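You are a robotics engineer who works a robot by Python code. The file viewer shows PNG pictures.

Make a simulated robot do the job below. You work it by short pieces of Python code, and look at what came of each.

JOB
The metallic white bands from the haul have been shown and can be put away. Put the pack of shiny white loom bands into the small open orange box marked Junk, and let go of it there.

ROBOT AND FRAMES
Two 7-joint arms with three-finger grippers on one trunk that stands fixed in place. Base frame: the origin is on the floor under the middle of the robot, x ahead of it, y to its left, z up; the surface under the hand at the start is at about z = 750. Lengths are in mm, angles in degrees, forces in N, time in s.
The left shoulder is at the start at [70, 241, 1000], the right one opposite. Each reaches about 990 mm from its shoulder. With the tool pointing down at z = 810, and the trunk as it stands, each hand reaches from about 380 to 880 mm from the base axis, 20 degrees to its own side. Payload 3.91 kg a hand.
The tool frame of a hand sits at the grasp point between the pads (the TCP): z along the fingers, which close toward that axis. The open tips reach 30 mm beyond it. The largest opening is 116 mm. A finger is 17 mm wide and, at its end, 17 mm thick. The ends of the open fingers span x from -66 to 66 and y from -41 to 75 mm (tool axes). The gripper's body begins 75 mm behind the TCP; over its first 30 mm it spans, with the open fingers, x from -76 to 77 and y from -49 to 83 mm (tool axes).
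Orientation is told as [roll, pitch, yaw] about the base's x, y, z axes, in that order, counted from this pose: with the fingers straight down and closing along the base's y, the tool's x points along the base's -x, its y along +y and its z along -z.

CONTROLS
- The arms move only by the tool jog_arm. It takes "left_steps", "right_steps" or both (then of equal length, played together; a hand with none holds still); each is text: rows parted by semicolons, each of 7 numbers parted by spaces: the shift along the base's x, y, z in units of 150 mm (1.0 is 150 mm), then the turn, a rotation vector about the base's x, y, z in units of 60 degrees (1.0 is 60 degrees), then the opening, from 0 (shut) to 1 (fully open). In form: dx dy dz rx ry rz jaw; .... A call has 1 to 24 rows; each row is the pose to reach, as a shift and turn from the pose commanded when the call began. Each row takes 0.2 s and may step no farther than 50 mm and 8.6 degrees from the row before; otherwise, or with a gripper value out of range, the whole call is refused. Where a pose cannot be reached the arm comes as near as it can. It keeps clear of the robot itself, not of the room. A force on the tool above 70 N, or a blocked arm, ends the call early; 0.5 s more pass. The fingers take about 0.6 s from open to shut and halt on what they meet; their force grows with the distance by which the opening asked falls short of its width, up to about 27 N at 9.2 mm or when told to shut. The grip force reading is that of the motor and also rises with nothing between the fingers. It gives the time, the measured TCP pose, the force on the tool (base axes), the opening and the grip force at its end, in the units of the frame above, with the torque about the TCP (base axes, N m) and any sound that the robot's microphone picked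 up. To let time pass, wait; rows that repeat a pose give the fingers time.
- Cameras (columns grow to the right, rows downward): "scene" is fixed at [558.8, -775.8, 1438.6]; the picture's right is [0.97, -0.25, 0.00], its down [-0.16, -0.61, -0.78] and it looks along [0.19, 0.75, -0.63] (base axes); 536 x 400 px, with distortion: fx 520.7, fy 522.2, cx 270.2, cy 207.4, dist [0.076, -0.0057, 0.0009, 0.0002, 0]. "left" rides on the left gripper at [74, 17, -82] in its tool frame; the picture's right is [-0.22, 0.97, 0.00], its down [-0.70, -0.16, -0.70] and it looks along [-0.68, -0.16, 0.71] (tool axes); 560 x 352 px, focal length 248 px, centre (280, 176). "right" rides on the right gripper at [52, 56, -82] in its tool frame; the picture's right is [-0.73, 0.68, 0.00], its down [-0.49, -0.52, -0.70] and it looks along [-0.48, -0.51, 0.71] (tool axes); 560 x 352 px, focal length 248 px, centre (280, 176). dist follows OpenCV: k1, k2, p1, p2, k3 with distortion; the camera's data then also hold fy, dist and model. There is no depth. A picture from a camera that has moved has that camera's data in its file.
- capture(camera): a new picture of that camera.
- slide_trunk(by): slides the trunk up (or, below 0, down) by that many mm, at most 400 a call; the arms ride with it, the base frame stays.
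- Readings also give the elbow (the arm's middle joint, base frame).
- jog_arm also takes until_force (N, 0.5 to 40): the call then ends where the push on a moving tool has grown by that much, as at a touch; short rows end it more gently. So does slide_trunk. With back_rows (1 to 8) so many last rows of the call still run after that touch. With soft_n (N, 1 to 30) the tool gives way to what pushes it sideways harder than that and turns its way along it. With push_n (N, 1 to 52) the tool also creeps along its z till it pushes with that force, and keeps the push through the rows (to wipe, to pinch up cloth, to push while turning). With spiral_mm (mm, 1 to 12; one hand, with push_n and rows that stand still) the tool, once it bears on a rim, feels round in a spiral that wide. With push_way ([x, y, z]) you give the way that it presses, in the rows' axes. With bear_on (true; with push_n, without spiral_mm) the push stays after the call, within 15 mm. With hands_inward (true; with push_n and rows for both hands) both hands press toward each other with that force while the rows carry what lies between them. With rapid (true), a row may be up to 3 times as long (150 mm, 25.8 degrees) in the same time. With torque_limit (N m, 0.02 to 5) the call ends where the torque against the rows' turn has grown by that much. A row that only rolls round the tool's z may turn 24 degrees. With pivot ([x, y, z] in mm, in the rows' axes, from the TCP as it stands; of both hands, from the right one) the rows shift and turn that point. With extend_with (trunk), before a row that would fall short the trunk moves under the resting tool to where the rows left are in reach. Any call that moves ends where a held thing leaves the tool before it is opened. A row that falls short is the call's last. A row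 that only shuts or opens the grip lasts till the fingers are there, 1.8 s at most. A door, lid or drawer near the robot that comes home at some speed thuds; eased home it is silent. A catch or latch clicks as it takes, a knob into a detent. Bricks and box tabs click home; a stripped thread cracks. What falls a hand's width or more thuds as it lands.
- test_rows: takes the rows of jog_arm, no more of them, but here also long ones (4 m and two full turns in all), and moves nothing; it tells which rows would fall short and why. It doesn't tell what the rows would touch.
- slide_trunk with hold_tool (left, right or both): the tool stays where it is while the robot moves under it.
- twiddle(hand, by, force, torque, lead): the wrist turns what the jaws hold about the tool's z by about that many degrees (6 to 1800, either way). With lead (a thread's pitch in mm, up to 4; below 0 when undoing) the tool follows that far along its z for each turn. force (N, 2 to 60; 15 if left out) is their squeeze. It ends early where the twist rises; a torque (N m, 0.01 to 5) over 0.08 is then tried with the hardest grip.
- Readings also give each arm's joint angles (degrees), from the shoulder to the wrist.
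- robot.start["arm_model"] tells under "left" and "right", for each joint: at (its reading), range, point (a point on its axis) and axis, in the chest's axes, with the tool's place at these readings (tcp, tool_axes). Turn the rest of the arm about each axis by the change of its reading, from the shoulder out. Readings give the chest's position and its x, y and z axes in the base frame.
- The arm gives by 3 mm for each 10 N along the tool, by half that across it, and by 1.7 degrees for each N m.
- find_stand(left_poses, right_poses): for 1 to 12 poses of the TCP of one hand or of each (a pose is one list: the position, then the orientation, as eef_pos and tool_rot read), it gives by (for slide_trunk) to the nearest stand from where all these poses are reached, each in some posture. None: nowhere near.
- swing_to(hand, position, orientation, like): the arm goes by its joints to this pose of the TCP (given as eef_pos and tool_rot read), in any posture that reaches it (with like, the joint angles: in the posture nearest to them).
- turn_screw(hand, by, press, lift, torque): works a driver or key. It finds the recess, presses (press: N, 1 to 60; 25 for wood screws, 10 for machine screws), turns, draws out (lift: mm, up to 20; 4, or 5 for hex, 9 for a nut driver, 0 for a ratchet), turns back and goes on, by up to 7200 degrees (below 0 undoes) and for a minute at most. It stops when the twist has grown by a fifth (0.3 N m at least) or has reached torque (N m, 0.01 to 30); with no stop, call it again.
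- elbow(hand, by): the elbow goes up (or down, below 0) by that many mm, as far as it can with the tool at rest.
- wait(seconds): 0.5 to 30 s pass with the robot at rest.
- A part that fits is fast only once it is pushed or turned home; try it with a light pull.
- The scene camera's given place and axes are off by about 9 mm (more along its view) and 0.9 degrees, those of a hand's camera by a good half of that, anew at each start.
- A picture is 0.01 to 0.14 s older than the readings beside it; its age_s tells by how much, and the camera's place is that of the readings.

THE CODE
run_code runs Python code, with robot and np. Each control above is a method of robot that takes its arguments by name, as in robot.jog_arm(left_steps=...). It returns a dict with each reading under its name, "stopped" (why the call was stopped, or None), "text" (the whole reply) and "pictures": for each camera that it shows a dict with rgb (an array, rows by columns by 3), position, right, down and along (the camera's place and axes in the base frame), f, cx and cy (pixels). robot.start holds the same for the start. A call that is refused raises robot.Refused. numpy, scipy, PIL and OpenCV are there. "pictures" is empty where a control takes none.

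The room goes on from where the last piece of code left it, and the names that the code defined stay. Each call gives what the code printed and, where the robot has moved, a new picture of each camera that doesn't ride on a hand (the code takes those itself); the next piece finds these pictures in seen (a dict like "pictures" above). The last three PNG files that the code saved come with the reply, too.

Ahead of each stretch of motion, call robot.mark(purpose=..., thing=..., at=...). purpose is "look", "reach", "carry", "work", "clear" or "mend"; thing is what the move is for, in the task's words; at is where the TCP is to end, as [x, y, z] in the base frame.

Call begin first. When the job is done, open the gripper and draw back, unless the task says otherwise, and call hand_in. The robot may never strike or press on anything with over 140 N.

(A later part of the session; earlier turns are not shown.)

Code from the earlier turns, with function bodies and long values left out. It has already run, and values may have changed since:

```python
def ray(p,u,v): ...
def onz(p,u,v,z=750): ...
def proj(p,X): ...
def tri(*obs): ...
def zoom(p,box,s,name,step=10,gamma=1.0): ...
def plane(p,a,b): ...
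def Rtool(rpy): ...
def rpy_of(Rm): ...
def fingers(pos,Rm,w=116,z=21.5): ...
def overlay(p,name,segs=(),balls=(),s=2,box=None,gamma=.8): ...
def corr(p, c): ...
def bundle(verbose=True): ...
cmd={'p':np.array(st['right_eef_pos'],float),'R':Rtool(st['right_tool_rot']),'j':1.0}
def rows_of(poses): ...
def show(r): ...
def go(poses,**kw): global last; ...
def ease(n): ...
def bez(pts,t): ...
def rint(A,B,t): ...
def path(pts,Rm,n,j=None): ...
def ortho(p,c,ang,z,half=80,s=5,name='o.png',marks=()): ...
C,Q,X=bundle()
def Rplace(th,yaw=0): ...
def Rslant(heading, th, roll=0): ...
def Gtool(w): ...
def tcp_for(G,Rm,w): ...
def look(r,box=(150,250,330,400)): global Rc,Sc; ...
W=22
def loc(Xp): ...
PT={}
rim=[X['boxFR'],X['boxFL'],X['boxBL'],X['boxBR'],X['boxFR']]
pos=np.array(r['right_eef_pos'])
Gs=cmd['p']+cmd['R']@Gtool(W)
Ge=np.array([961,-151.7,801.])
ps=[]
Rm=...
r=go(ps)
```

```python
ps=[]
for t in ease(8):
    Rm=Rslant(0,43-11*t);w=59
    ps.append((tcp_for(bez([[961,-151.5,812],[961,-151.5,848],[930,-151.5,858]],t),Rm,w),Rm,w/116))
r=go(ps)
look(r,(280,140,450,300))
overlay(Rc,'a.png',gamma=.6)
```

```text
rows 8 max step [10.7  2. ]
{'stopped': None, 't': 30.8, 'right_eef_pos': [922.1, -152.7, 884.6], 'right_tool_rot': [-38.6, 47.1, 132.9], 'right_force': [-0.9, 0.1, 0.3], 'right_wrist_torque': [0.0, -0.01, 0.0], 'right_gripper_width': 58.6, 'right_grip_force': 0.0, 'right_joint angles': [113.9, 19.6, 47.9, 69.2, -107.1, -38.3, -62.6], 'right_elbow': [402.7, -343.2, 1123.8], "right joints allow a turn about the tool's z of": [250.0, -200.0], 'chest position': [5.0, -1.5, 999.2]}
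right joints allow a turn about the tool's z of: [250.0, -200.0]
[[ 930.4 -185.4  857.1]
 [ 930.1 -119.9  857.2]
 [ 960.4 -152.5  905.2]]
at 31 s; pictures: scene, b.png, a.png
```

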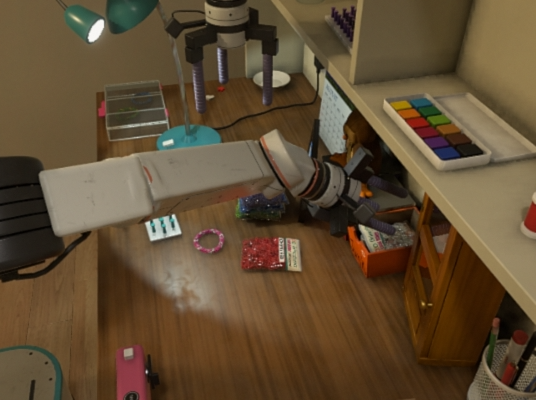

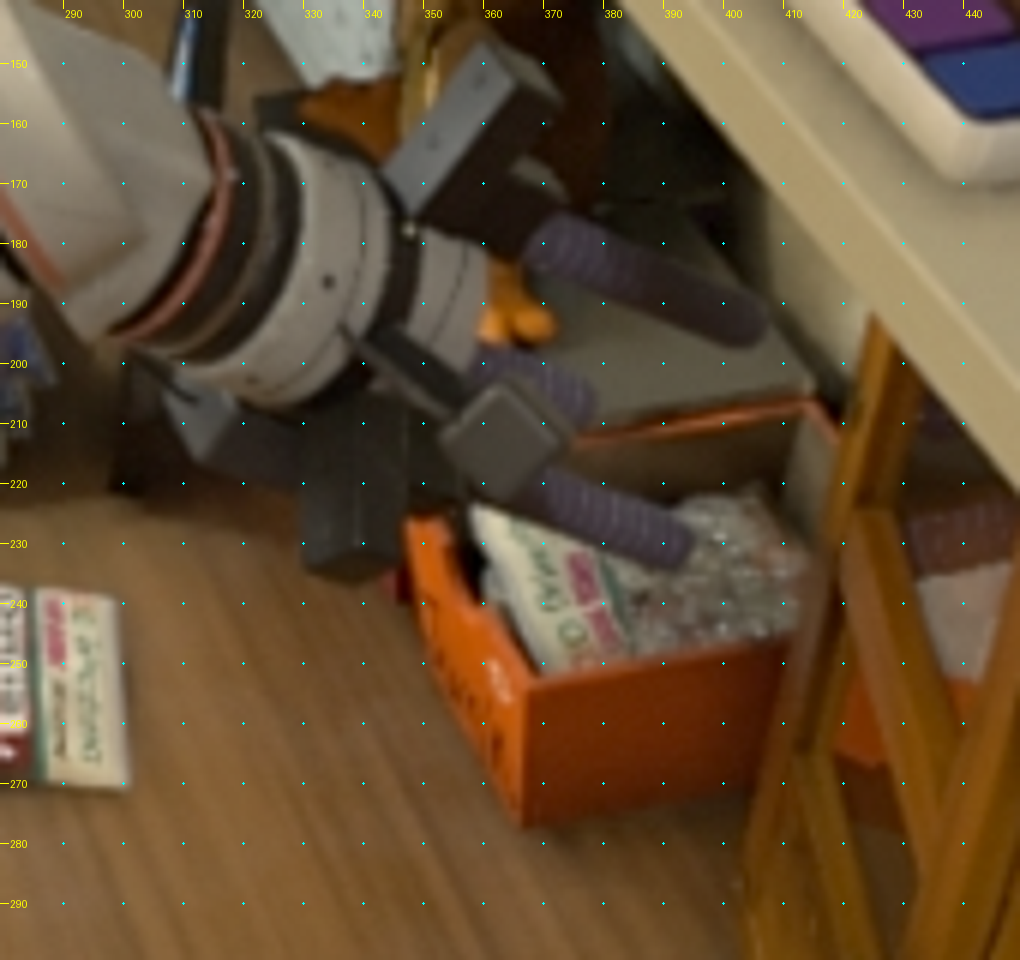

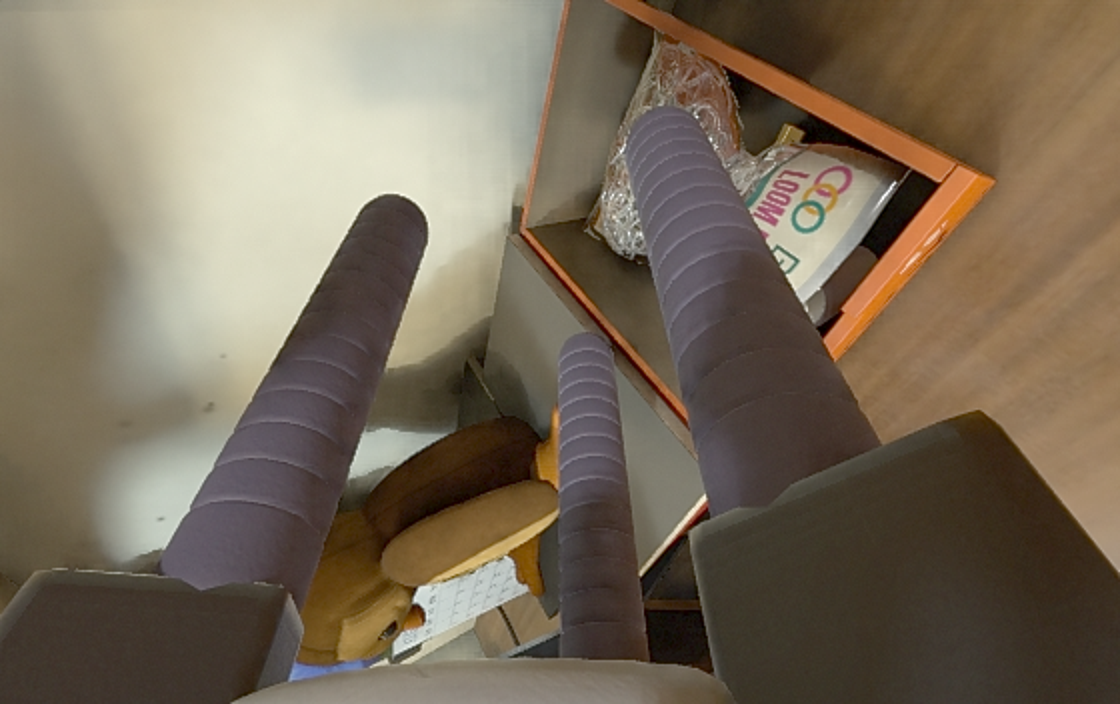

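```python
print('back left corner',tri((Sc,405.5,220),(Rc,293,115)))
print('green ring',tri((Sc,374.5,245),(Rc,404,108)))
for z in (814,): print('vial top',onz(Rc,408,153,z),onz(Sc,360,236,z))
print('vial base front',onz(Rc,437,126,753))
zoom(Rc,(360,60,480,190),7,'a.png',gamma=.55)
L3=corr(robot.capture(camera='left')['pictures']['left'],C[1]);zoom(L3,(135,130,265,240),8,'b.png',gamma=.75)
```

```text
back left corner (array([ 999.6, -116.6,  808.1]), [2.2, 2.2])
green ring (array([ 913.7, -174.1,  814.2]), [2.4, 2.4])
vial top [ 900.69796162 -156.28760427  814.        ] [ 895.69549653 -146.1226718   814.        ]
vial base front [ 915.88923976 -153.02683074  753.        ]
at 31 s; pictures: a.png, b.png
```

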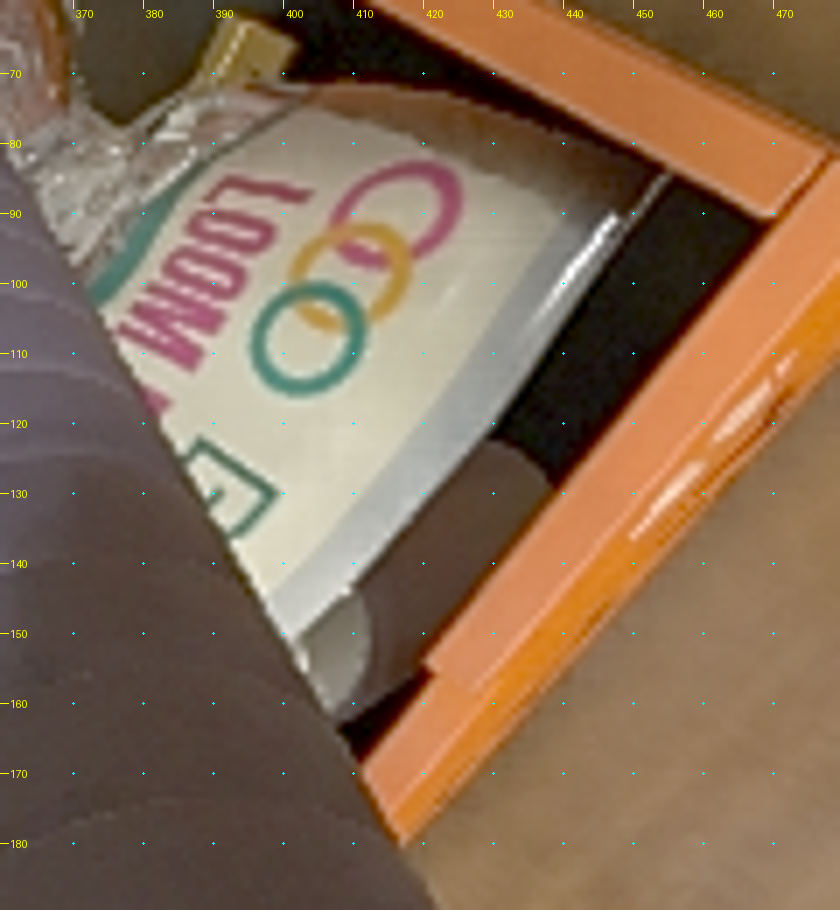

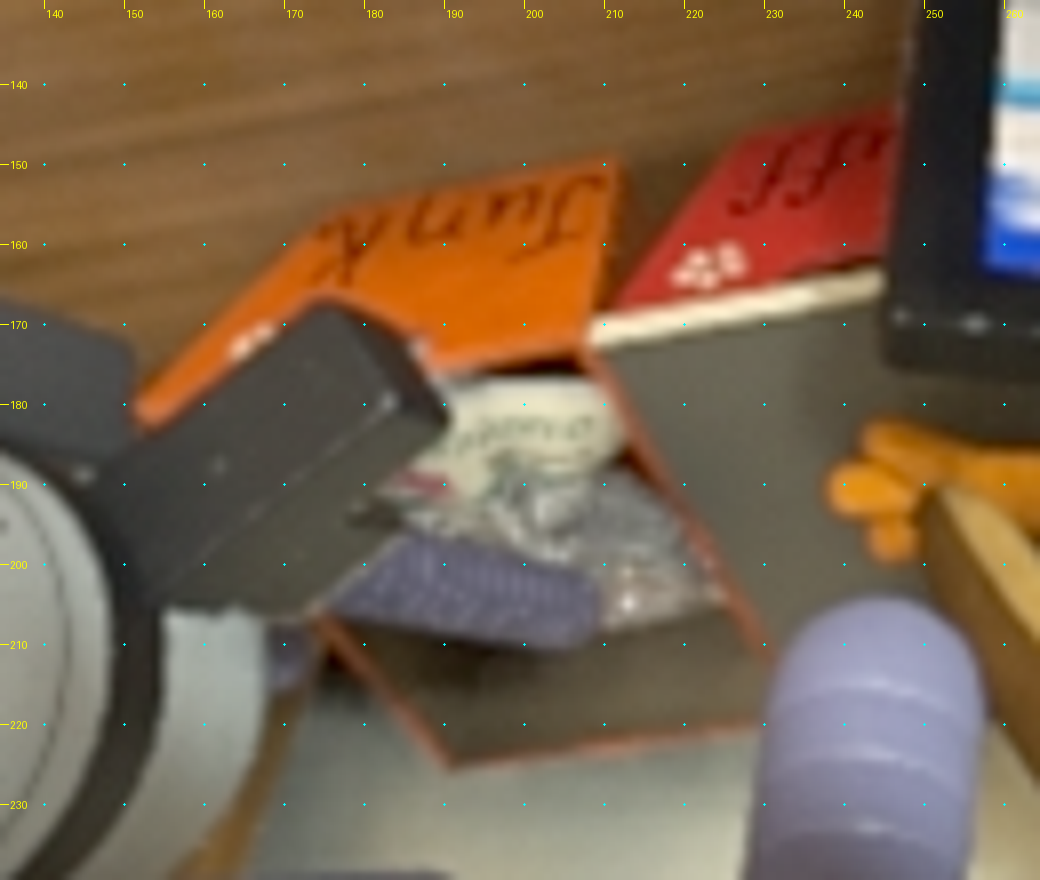

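```python
r=go(path([[830,-152,892],[740,-165,925]],cmd['R'],10,j=1.0))
look(r,(280,140,450,300))
L3=corr(robot.capture(camera='left')['pictures']['left'],C[1]);zoom(L3,(135,130,265,240),8,'c.png',gamma=.75)
```

```text
rows 10 max step [27.7  0. ]
{'stopped': None, 't': 33.3, 'right_eef_pos': [739.9, -166.4, 925.9], 'right_tool_rot': [-39.0, 47.2, 132.5], 'right_force': [-0.2, -0.5, -0.2], 'right_wrist_torque': [-0.01, 0.04, -0.02], 'right_gripper_width': 114.0, 'right_grip_force': 0.1, 'right_joint angles': [131.9, 37.7, 46.1, 111.5, -115.8, -57.2, -39.7], 'right_elbow': [315.1, -450.0, 1187.6], "right joints allow a turn about the tool's z of": [230.0, -200.0], 'chest position': [4.9, -0.9, 1001.5]}
right joints allow a turn about the tool's z of: [230.0, -200.0]
[[ 741.1 -223.   886.5]
 [ 740.7 -109.5  886.9]
 [ 792.7 -166.4  970.2]]
at 35 s; pictures: scene, a.png, b.png, c.png
```

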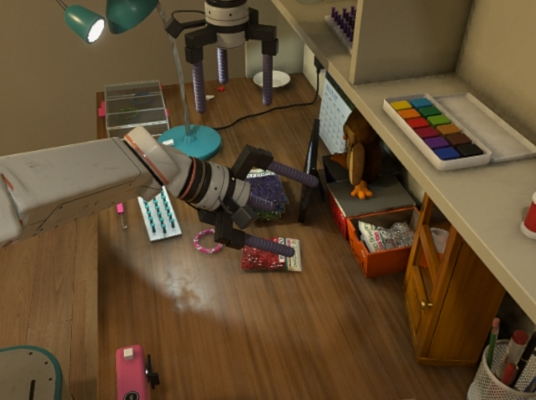

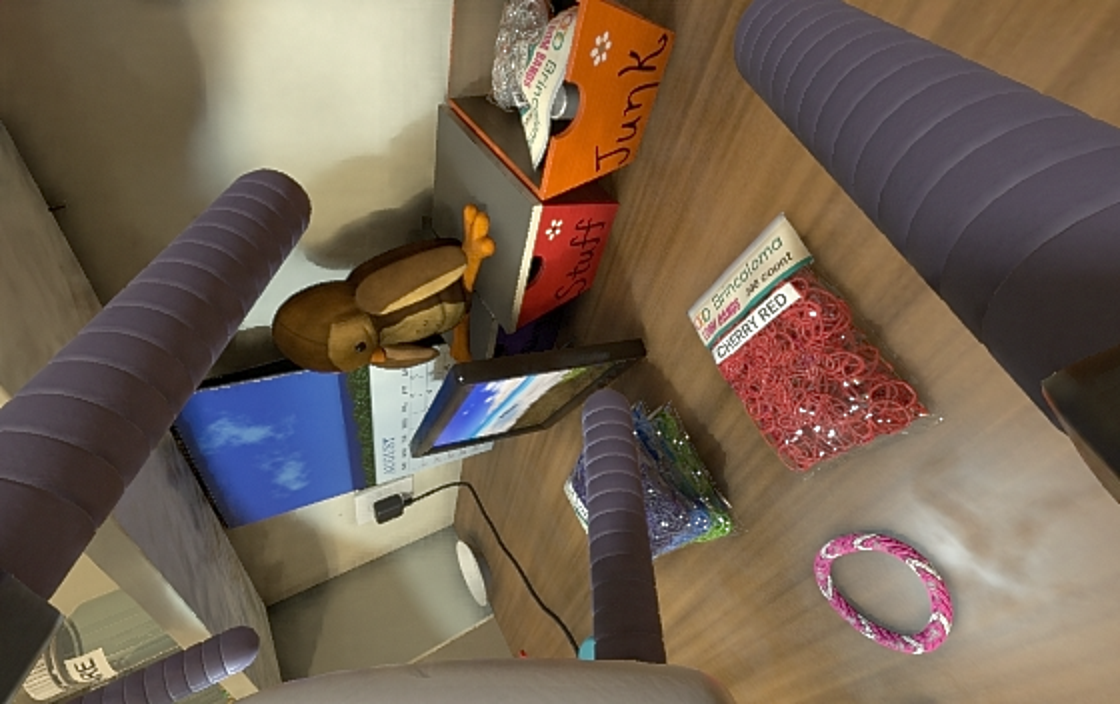

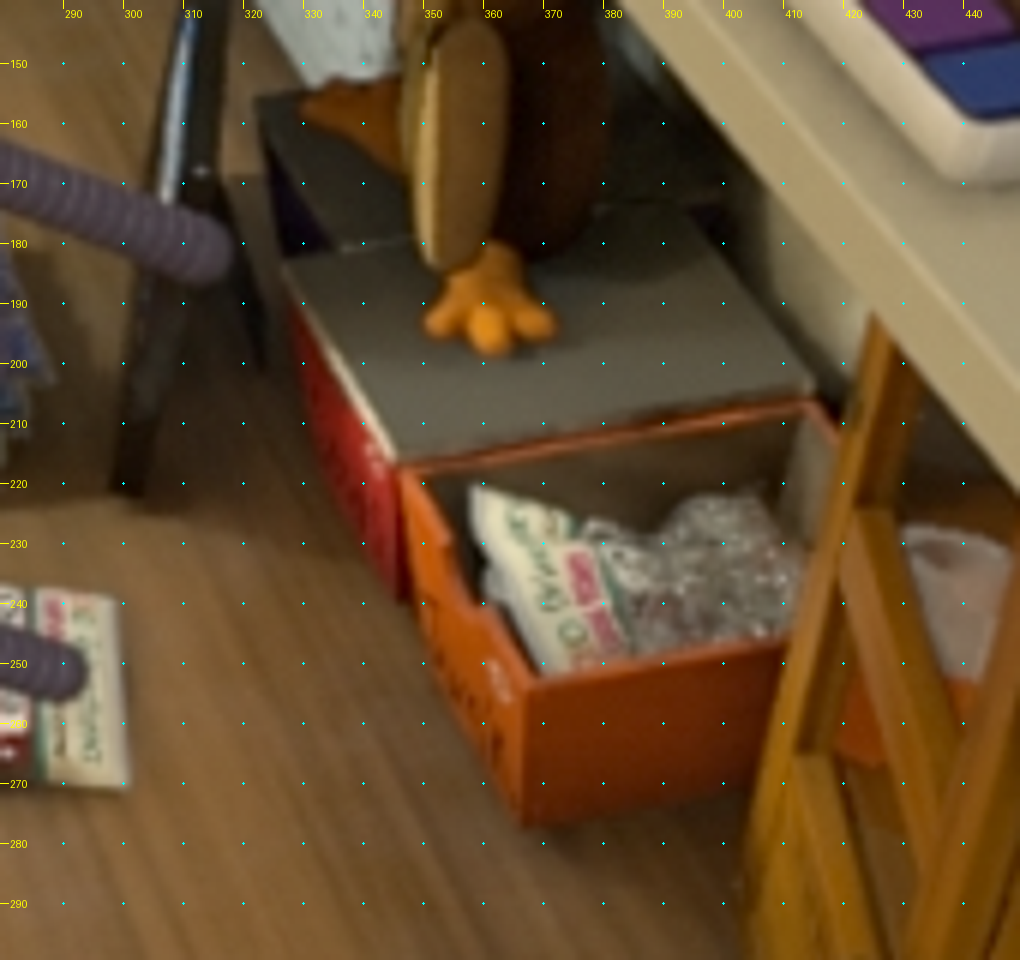

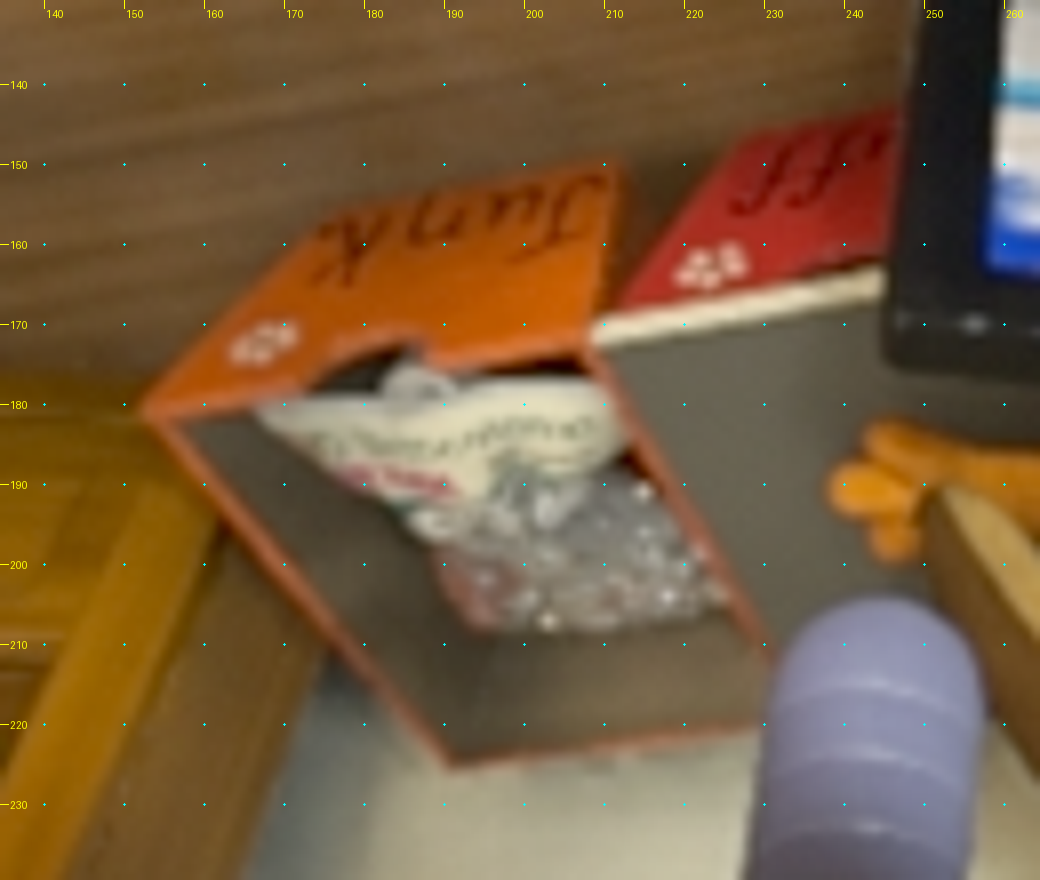

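Request:
hand_in()

```text
Handed in.
```

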